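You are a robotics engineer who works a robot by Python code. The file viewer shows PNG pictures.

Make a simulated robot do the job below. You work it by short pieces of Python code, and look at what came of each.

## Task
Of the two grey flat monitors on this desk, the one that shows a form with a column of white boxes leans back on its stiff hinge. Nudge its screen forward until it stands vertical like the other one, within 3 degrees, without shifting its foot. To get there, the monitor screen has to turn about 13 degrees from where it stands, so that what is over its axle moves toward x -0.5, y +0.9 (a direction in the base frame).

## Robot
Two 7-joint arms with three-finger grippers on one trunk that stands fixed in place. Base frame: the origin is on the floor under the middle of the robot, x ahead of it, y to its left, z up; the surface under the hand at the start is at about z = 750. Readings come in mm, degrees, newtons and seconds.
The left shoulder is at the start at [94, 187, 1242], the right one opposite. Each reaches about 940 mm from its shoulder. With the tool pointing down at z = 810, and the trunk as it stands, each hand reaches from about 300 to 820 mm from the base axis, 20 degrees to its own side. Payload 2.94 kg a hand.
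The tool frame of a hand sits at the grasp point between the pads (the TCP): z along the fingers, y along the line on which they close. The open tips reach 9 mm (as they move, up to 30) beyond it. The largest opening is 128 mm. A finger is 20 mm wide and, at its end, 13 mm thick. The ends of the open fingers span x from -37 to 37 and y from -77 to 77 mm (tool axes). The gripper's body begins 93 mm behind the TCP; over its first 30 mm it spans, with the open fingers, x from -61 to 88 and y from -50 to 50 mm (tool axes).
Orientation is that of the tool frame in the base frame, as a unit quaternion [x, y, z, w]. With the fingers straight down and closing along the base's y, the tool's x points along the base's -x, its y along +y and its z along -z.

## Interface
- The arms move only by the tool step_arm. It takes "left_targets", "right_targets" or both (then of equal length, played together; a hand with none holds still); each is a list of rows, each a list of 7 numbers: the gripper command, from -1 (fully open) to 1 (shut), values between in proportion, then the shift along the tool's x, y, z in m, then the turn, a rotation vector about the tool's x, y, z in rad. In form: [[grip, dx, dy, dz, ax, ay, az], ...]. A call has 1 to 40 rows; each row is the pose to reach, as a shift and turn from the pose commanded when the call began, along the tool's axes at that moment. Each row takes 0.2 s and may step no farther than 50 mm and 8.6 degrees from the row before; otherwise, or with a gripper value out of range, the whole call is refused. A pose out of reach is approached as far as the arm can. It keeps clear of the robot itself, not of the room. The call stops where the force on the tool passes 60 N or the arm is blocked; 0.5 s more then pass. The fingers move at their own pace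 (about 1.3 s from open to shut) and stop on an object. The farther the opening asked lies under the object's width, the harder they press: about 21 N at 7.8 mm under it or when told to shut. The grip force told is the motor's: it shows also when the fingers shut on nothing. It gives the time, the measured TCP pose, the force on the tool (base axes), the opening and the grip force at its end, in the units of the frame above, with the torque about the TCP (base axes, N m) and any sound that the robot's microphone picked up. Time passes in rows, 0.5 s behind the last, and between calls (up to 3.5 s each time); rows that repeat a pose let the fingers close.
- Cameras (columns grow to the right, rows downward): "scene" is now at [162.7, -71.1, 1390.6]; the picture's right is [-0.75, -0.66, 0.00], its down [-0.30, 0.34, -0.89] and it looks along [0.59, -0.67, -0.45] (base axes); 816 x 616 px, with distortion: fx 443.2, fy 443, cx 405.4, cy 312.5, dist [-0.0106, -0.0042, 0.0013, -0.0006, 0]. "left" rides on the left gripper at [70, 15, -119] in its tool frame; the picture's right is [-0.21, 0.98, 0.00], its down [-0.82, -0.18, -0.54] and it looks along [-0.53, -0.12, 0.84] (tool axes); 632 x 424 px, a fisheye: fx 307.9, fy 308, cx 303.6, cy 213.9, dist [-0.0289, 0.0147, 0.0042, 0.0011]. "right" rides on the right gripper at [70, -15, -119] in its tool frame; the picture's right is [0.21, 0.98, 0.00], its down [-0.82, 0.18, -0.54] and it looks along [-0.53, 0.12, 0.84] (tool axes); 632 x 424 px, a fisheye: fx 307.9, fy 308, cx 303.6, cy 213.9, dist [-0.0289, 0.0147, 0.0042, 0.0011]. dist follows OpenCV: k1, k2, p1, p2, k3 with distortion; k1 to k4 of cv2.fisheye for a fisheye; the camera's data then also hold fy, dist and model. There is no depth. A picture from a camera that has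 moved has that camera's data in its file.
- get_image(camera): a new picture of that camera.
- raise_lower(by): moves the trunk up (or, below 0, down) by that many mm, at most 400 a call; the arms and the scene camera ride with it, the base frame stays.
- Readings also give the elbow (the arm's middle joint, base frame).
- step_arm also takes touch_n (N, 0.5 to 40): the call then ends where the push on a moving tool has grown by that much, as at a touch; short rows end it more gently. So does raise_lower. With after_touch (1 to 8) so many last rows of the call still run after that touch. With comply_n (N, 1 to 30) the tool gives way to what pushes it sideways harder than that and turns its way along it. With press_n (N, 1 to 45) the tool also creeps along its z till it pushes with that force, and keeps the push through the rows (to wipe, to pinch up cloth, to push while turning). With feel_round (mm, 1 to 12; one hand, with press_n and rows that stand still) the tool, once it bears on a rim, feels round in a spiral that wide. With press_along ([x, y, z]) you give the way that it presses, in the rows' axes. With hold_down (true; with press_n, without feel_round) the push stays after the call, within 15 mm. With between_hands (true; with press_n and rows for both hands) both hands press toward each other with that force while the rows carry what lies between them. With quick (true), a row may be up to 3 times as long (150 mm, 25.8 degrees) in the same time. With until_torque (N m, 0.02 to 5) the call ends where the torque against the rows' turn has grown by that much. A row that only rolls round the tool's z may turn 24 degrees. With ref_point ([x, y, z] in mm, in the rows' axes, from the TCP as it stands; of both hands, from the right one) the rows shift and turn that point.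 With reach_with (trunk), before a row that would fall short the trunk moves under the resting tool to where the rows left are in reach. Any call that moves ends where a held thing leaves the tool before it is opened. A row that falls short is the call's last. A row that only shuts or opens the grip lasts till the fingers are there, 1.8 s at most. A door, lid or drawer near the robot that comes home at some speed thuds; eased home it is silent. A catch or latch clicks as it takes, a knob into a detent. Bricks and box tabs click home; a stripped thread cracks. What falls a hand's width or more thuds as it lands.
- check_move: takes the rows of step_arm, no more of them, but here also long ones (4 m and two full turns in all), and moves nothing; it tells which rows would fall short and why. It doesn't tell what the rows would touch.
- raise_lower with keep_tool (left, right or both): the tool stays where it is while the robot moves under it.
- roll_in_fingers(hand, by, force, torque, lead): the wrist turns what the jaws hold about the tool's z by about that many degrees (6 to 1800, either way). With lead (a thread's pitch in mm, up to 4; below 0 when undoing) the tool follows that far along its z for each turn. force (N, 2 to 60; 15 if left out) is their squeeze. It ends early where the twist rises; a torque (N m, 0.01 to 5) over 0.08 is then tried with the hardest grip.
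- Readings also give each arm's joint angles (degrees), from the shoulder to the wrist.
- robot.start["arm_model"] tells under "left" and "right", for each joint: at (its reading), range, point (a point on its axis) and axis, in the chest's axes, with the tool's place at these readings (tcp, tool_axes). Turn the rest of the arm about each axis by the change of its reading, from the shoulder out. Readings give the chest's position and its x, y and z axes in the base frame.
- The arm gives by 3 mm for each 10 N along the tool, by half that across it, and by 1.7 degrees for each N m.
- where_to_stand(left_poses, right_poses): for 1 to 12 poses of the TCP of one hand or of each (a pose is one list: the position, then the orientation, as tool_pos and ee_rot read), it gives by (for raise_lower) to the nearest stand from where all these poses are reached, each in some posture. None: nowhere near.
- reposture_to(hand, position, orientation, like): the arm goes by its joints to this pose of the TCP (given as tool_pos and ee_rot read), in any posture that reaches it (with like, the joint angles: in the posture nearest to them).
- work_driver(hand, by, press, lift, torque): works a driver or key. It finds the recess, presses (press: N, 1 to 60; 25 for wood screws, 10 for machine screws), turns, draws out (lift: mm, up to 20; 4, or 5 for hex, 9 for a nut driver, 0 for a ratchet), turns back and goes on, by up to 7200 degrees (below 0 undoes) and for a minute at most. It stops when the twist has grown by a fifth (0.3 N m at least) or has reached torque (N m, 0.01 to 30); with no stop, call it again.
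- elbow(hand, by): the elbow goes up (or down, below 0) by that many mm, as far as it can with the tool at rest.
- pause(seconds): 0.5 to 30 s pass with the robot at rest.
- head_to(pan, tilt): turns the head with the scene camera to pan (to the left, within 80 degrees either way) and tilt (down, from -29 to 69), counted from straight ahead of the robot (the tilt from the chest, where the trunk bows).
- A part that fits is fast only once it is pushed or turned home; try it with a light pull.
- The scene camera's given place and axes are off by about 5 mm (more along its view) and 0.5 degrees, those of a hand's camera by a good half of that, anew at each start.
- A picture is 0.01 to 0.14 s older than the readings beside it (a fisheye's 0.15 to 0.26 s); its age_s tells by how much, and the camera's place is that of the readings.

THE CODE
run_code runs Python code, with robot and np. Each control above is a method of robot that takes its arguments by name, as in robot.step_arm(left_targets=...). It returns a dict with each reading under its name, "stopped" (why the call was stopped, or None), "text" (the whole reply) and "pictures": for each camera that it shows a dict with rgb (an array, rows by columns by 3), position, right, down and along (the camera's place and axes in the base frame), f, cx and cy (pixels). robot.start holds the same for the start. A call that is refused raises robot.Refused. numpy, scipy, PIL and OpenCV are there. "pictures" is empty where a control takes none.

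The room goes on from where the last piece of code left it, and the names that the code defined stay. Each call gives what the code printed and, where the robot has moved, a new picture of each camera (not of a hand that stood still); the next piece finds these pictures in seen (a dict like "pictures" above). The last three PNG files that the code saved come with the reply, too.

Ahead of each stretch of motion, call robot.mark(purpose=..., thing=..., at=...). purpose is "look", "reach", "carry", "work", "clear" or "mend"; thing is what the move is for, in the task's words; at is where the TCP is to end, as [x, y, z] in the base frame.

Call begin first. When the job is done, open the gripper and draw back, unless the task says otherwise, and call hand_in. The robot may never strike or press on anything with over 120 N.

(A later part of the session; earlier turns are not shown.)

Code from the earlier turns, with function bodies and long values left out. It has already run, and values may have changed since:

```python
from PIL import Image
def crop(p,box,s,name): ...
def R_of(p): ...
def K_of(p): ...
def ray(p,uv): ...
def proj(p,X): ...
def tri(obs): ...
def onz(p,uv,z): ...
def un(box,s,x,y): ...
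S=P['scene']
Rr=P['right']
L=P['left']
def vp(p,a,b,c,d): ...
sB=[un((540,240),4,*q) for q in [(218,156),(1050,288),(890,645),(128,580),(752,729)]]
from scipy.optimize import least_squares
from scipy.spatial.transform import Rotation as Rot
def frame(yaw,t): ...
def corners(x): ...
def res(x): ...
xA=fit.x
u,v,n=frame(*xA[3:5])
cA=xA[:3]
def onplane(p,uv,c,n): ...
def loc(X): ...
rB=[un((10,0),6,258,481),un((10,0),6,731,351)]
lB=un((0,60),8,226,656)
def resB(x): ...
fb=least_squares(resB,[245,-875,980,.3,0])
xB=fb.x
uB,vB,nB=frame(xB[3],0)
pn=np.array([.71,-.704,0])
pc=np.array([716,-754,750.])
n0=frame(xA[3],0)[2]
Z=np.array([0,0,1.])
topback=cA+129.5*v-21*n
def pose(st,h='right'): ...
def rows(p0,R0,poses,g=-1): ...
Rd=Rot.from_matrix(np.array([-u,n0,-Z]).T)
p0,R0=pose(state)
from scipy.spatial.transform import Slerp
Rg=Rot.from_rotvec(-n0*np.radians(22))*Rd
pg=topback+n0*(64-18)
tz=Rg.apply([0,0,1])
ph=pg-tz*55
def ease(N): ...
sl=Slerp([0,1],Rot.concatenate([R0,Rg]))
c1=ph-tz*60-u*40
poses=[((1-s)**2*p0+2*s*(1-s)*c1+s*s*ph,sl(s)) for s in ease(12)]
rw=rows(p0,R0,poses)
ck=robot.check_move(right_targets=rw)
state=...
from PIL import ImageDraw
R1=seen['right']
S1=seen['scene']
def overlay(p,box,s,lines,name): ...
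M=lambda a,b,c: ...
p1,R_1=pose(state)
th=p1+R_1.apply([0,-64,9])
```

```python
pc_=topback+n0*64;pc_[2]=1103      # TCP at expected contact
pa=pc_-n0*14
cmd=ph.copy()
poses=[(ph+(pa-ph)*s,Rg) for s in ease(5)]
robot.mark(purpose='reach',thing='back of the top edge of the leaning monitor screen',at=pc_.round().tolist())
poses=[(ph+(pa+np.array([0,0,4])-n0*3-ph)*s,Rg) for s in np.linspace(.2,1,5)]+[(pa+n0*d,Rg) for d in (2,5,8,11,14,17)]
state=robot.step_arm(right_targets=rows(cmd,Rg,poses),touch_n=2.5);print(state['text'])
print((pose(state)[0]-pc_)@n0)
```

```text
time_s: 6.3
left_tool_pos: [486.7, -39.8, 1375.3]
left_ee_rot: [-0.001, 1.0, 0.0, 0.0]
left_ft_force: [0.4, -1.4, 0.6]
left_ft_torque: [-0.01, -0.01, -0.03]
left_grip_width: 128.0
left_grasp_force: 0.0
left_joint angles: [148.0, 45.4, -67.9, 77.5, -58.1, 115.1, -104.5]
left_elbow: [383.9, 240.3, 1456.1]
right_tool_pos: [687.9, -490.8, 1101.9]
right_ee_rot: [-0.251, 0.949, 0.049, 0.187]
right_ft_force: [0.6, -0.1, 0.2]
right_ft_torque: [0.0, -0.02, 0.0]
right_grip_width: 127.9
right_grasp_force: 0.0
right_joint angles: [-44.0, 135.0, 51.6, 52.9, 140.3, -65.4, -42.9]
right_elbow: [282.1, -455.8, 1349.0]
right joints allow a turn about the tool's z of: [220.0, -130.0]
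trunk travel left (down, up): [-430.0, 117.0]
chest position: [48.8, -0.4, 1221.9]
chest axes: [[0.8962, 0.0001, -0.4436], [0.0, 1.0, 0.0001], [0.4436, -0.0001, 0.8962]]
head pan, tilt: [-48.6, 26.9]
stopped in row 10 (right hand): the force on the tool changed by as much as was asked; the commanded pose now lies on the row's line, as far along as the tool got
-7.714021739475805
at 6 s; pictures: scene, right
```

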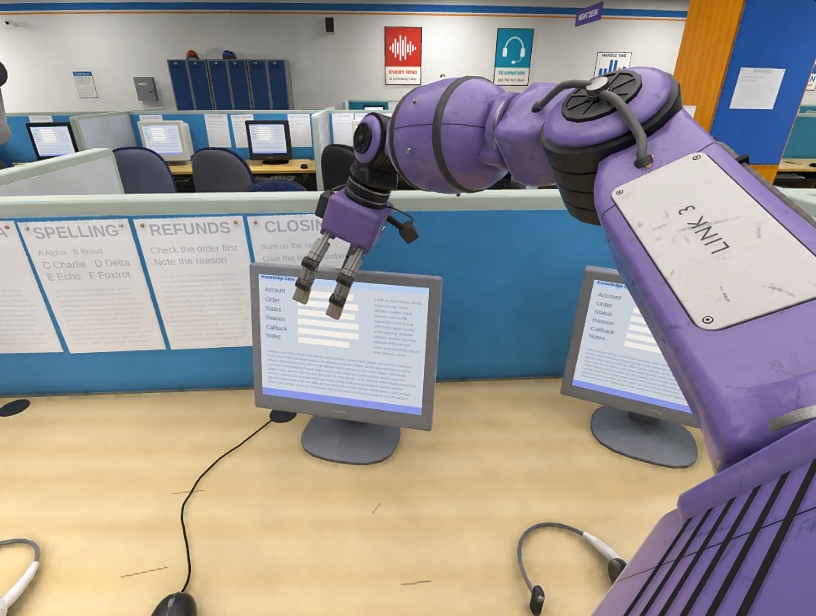

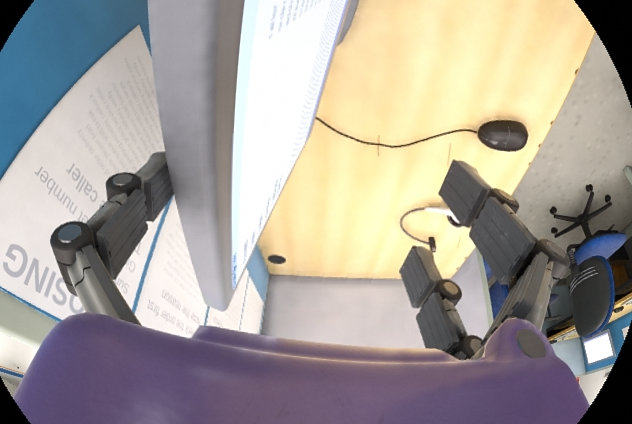

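```python
from scipy.ndimage import map_coordinates
def edgepts(p,x,W=3.5):
    g=p['rgb'][...,2].astype(float);C=corners(x);ctr=proj(p,x[:3])[0];out=[]
    for i in range(4):
        a,b=C[i],C[(i+1)%4]
        for s in np.linspace(.04,.96,60):
            q,q2=proj(p,[a+(b-a)*s,a+(b-a)*(s+.01)]);t=(q2-q)/np.linalg.norm(q2-q);m=np.array([-t[1],t[0]])
            if m@(ctr-q)<0:m=-m
            k=np.linspace(-W,W,29);pts=q+k[:,None]*m
            val=map_coordinates(g,[pts[:,1],pts[:,0]],order=1)
            lo,hi=val[:4].mean(),val[-4:].mean()
            if hi<190 or lo<85 or lo>150: continue
            j=np.argmax(val>(lo+hi)/2)
            if j==0: continue
            kk=k[j-1]+(k[1]-k[0])*((lo+hi)/2-val[j-1])/(val[j]-val[j-1])
            out.append((i,q+kk*m))
    return out
def fitscreen(p,x0):
    x=np.array(x0,float)
    for W in (3.5,3,3):
        E=edgepts(p,x,W);idx=np.array([e[0] for e in E]);D=ray(p,[e[1] for e in E])
        def r(y):
            C=corners(np.r_[y,xA[5:]])-p['position'];N=np.cross(C,np.roll(C,-1,0));N/=np.linalg.norm(N,axis=1)[:,None]
            return (N[idx]*D).sum(1)*p['f']
        f=least_squares(r,x[:5],loss='soft_l1',f_scale=.2,x_scale=[1,1,1,.01,.01]);x=np.r_[f.x,xA[5:]]
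    print('centre',x[:3].round(1),'yaw,lean',np.degrees(x[3:5]).round(2),np.bincount(idx),np.median(abs(f.fun)).round(2))
    return x
def foot(p):
    g=p['rgb'][...,0].astype(float);c=cA-n0*45;c[2]=752;o=[]
    for a in np.radians([-85,-60,-30,0,30,60,85]):
        d=n0*np.cos(a)+u*np.sin(a);k=np.linspace(75,125,201);q=proj(p,c+k[:,None]*d)
        val=map_coordinates(g,[q[:,1],q[:,0]],order=1);o.append(k[np.argmax(val>145)])
    print('foot',np.round(o,1))
for p in (S,S1,seen['scene']): fitscreen(p,xA);foot(p)
fitscreen(L,xA);foot(L)
fitscreen(S,np.r_[xB,xA[5:]])
```

```text
centre [ 693.  -497.1  988.6] yaw,lean [29.79 13.21] [53 60 60 60] 0.07
foot [100.8 104.5  98.   91.  100.5 111.8 109. ]
centre [ 693.  -496.8  988.6] yaw,lean [29.79 13.2 ] [48 60 60 60] 0.07
foot [100.8 104.8  99.5  91.5 100.8 111.8 109.2]
centre [ 693.  -497.2  988.5] yaw,lean [29.77 13.16] [39 60 60 60] 0.07
foot [101.8 105.5  98.2  90.8 100.2 111.5 109. ]
centre [ 692.3 -499.8  988.8] yaw,lean [30.71 13.4 ] [38 60 41 60] 0.07
foot [101.5 106.2  96.5  87.5  96.5 105.5 101.5]
centre [ 247.8 -882.   974.2] yaw,lean [16.71  0.35] [52 46 54 60] 0.08
at 6 s; pictures: none, as the robot has not moved
```

```python
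p2,_=pose(state)
robot.mark(purpose='work',thing='leaning monitor screen, nudged forward to vertical',at=(p2+n0*36).round().tolist())
state=robot.step_arm(right_targets=[[-1,0,d/1000,0,0,0,0] for d in np.arange(2,17,2)],touch_n=14);print(state['text'])
print((pose(state)[0]-pc_)@n0)
p=robot.get_image(camera='scene')['pictures']['scene']
def guess(t,h=10,d=45):
    H=cA-h*v-d*n;u_,v_,n_=frame(xA[3],np.radians(t));return np.r_[H+h*v_+d*n_+[2,0,0],xA[3],np.radians(t),xA[5:]]
for t in(11,8): fitscreen(p,guess(t))
foot(p)
```

```text
time_s: 8.3
left_tool_pos: [486.3, -40.8, 1374.5]
left_ee_rot: [-0.001, 1.0, 0.0, 0.0]
left_ft_force: [0.3, -0.3, 0.4]
left_ft_torque: [-0.04, -0.01, 0.04]
left_grip_width: 128.0
left_grasp_force: 0.0
left_joint angles: [148.0, 45.4, -67.9, 77.5, -58.1, 115.1, -104.5]
left_elbow: [383.9, 240.3, 1456.1]
right_tool_pos: [680.3, -477.6, 1102.9]
right_ee_rot: [-0.25, 0.949, 0.05, 0.186]
right_ft_force: [3.0, -3.5, -1.5]
right_ft_torque: [0.11, 0.11, 0.01]
right_grip_width: 127.9
right_grasp_force: 0.3
right_joint angles: [-41.1, 133.1, 50.7, 58.5, 137.8, -63.9, -39.3]
right_elbow: [269.2, -461.2, 1356.4]
right joints allow a turn about the tool's z of: [220.0, -130.0]
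trunk travel left (down, up): [-430.0, 117.0]
chest position: [49.2, -0.8, 1221.9]
chest axes: [[0.8961, 0.0002, -0.4439], [0.0, 1.0, 0.0005], [0.4439, -0.0005, 0.8961]]
head pan, tilt: [-48.6, 26.9]
7.517497006205201
centre [ 691.  -494.   984.7] yaw,lean [29.79  8.33] [35 60 60 60] 0.08
centre [ 691.  -494.   984.7] yaw,lean [29.79  8.33] [35 60 60 60] 0.08
foot [ 99.  104.5  98.2  91.2 100.2 111.8 108.8]
at 8 s; pictures: scene, right
```

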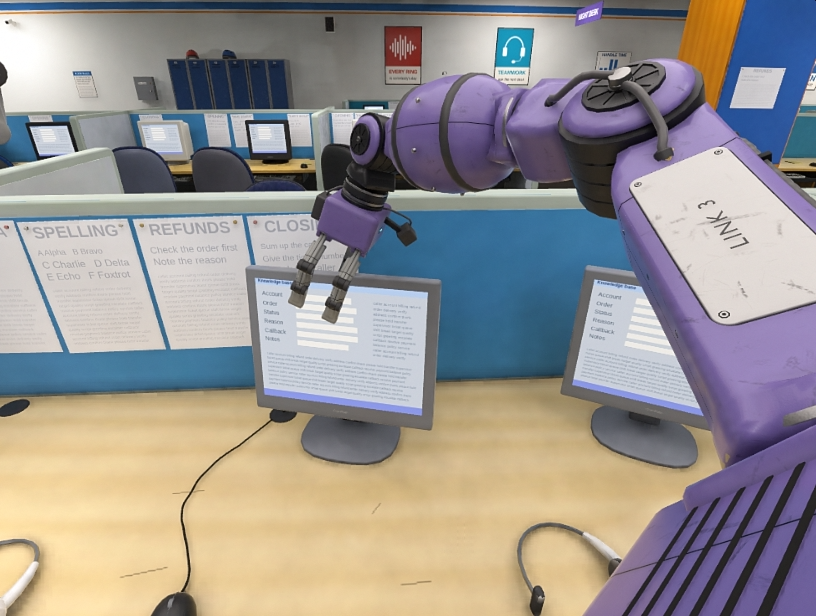

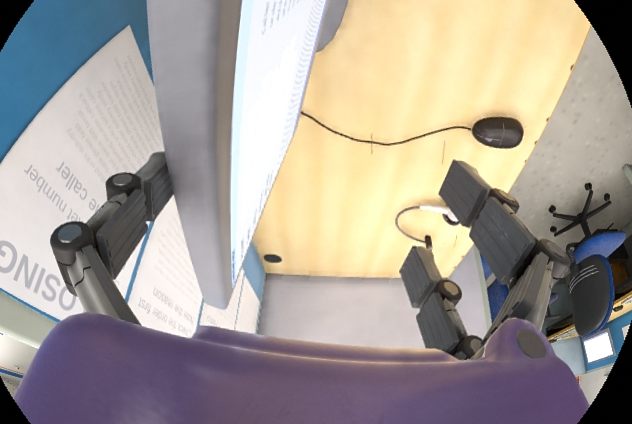

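```python
p3,_=pose(state)
robot.mark(purpose='work',thing='leaning monitor screen, nudged forward to vertical',at=(p3+n0*23.3-Z*3).round().tolist())
poses=[(p3+n0*23.3*s-Z*3*s*(.5+.5*s),Rg) for s in np.linspace(.1,1,10)]
state=robot.step_arm(right_targets=rows(p3,Rg,poses),touch_n=8);print(state['text'])
print((pose(state)[0]-pc_)@n0)
p=robot.get_image(camera='scene')['pictures']['scene']
for t in(2,0): fitscreen(p,guess(t,33,54))
foot(p)
```

```text
time_s: 10.6
left_tool_pos: [486.2, -40.7, 1374.5]
left_ee_rot: [-0.001, 1.0, 0.0, 0.0]
left_ft_force: [0.0, 0.2, -0.2]
left_ft_torque: [0.04, -0.02, 0.03]
left_grip_width: 128.0
left_grasp_force: 0.0
left_joint angles: [148.0, 45.4, -67.9, 77.5, -58.1, 115.1, -104.5]
left_elbow: [383.9, 240.3, 1456.1]
right_tool_pos: [668.0, -457.3, 1098.8]
right_ee_rot: [-0.252, 0.948, 0.05, 0.187]
right_ft_force: [2.9, -3.2, -1.4]
right_ft_torque: [0.07, 0.01, 0.07]
right_grip_width: 127.9
right_grasp_force: 0.4
right_joint angles: [-37.4, 130.5, 49.6, 66.5, 133.9, -61.4, -34.2]
right_elbow: [254.5, -470.3, 1359.2]
right joints allow a turn about the tool's z of: [220.0, -140.0]
trunk travel left (down, up): [-430.0, 117.0]
chest position: [49.1, -0.7, 1221.9]
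chest axes: [[0.8961, 0.0002, -0.4439], [0.0, 1.0, 0.0004], [0.4439, -0.0004, 0.8961]]
head pan, tilt: [-48.6, 26.9]
31.2461453477808
centre [ 688.4 -489.5  976.9] yaw,lean [29.86  0.04] [27 60 60 60] 0.09
centre [ 688.4 -489.5  976.9] yaw,lean [29.86  0.04] [27 60 60 60] 0.09
foot [ 98.  103.8  98.2  91.2 100.5 111.8 108.5]
at 11 s; pictures: scene, right
```

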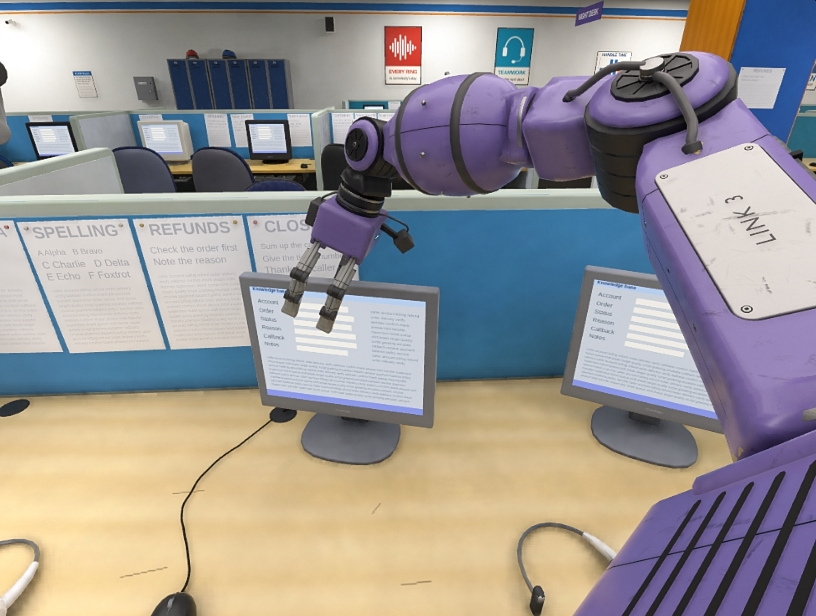

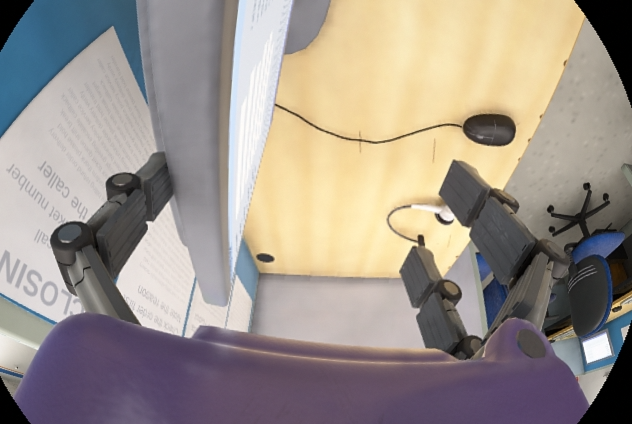

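```python
p4,_=pose(state)
pe=p4-tz*135-u*35-n0*10
c1=p4-n0*18+Z*6;c2=p4-n0*14-tz*60
poses=[((1-s)**3*p4+3*s*(1-s)**2*c1+3*s*s*(1-s)*c2+s**3*pe,Rg) for s in ease(9)]
rw=rows(p4,Rg,poses);ck=robot.check_move(right_targets=rw);print(ck['text'])
if 'every row' in ck['text']:
    robot.mark(purpose='clear',thing='monitor screen',at=pe.round().tolist())
    state=robot.step_arm(right_targets=rw);print(state['text'])
    p=robot.get_image(camera='scene')['pictures']['scene']
    xe=fitscreen(p,guess(0,33,54));foot(p)
    pl=robot.get_image(camera='left')['pictures']['left'];fitscreen(pl,xe);foot(pl)
```

```text
every row is in reach
time_s: 12.8
left_tool_pos: [487.7, -40.7, 1374.6]
left_ee_rot: [-0.001, 1.0, 0.0, 0.0]
left_ft_force: [0.7, -1.0, 0.6]
left_ft_torque: [-0.01, -0.02, -0.02]
left_grip_width: 128.0
left_grasp_force: 0.1
left_joint angles: [148.0, 45.4, -67.9, 77.5, -58.1, 115.1, -104.5]
left_elbow: [386.7, 239.2, 1453.2]
right_tool_pos: [594.6, -507.6, 1225.2]
right_ee_rot: [-0.251, 0.948, 0.049, 0.188]
right_ft_force: [0.5, -0.8, 1.0]
right_ft_torque: [0.01, -0.01, 0.01]
right_grip_width: 127.9
right_grasp_force: 0.0
right_joint angles: [-17.6, 119.7, 51.1, 66.8, 123.1, -82.6, -32.2]
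right_elbow: [192.0, -506.8, 1366.4]
right joints allow a turn about the tool's z of: [220.0, -140.0]
trunk travel left (down, up): [-430.0, 117.0]
chest position: [48.7, -0.2, 1221.9]
chest axes: [[0.8962, 0.0, -0.4436], [0.0, 1.0, 0.0], [0.4436, 0.0, 0.8962]]
head pan, tilt: [-48.6, 26.9]
centre [ 688.7 -489.3  976.4] yaw,lean [29.84 -0.27] [51 60 60 60] 0.08
foot [ 97.2 104.5  98.2  91.5 100.5 111.8 108.8]
centre [ 689.3 -492.   976.8] yaw,lean [30.49 -0.16] [33 60 39 60] 0.08
foot [100.8 105.   95.2  86.2  96.2 105.  101.8]
at 13 s; pictures: scene, right
```

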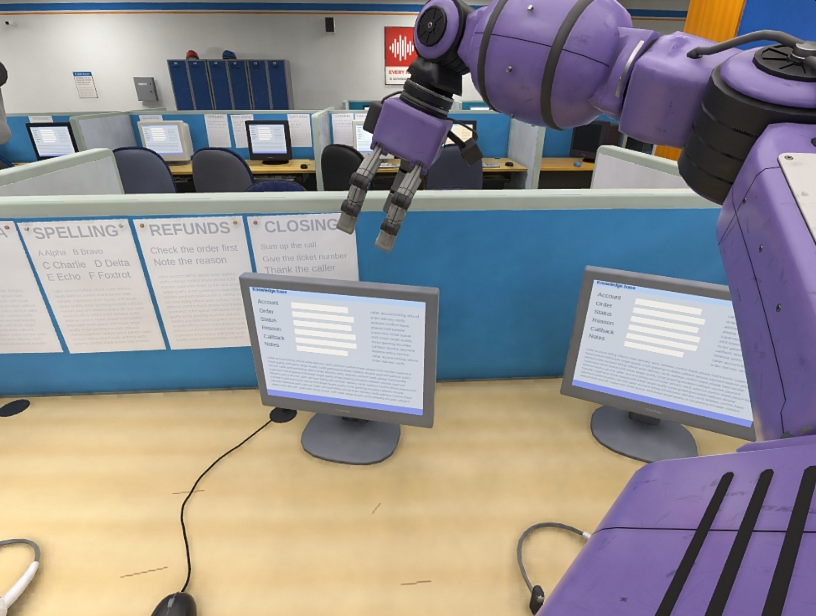

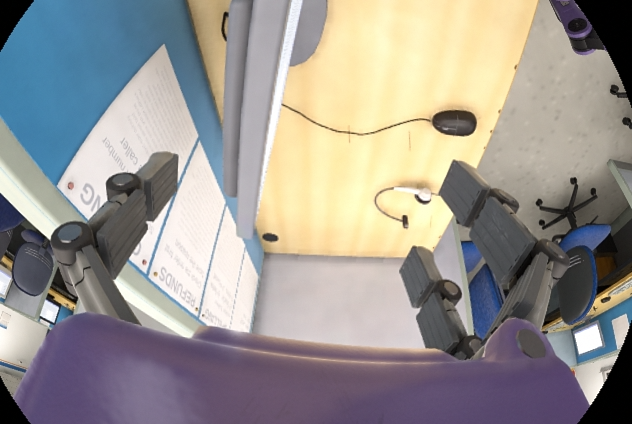

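Request:
hand_in()

```text
Handed in.
```

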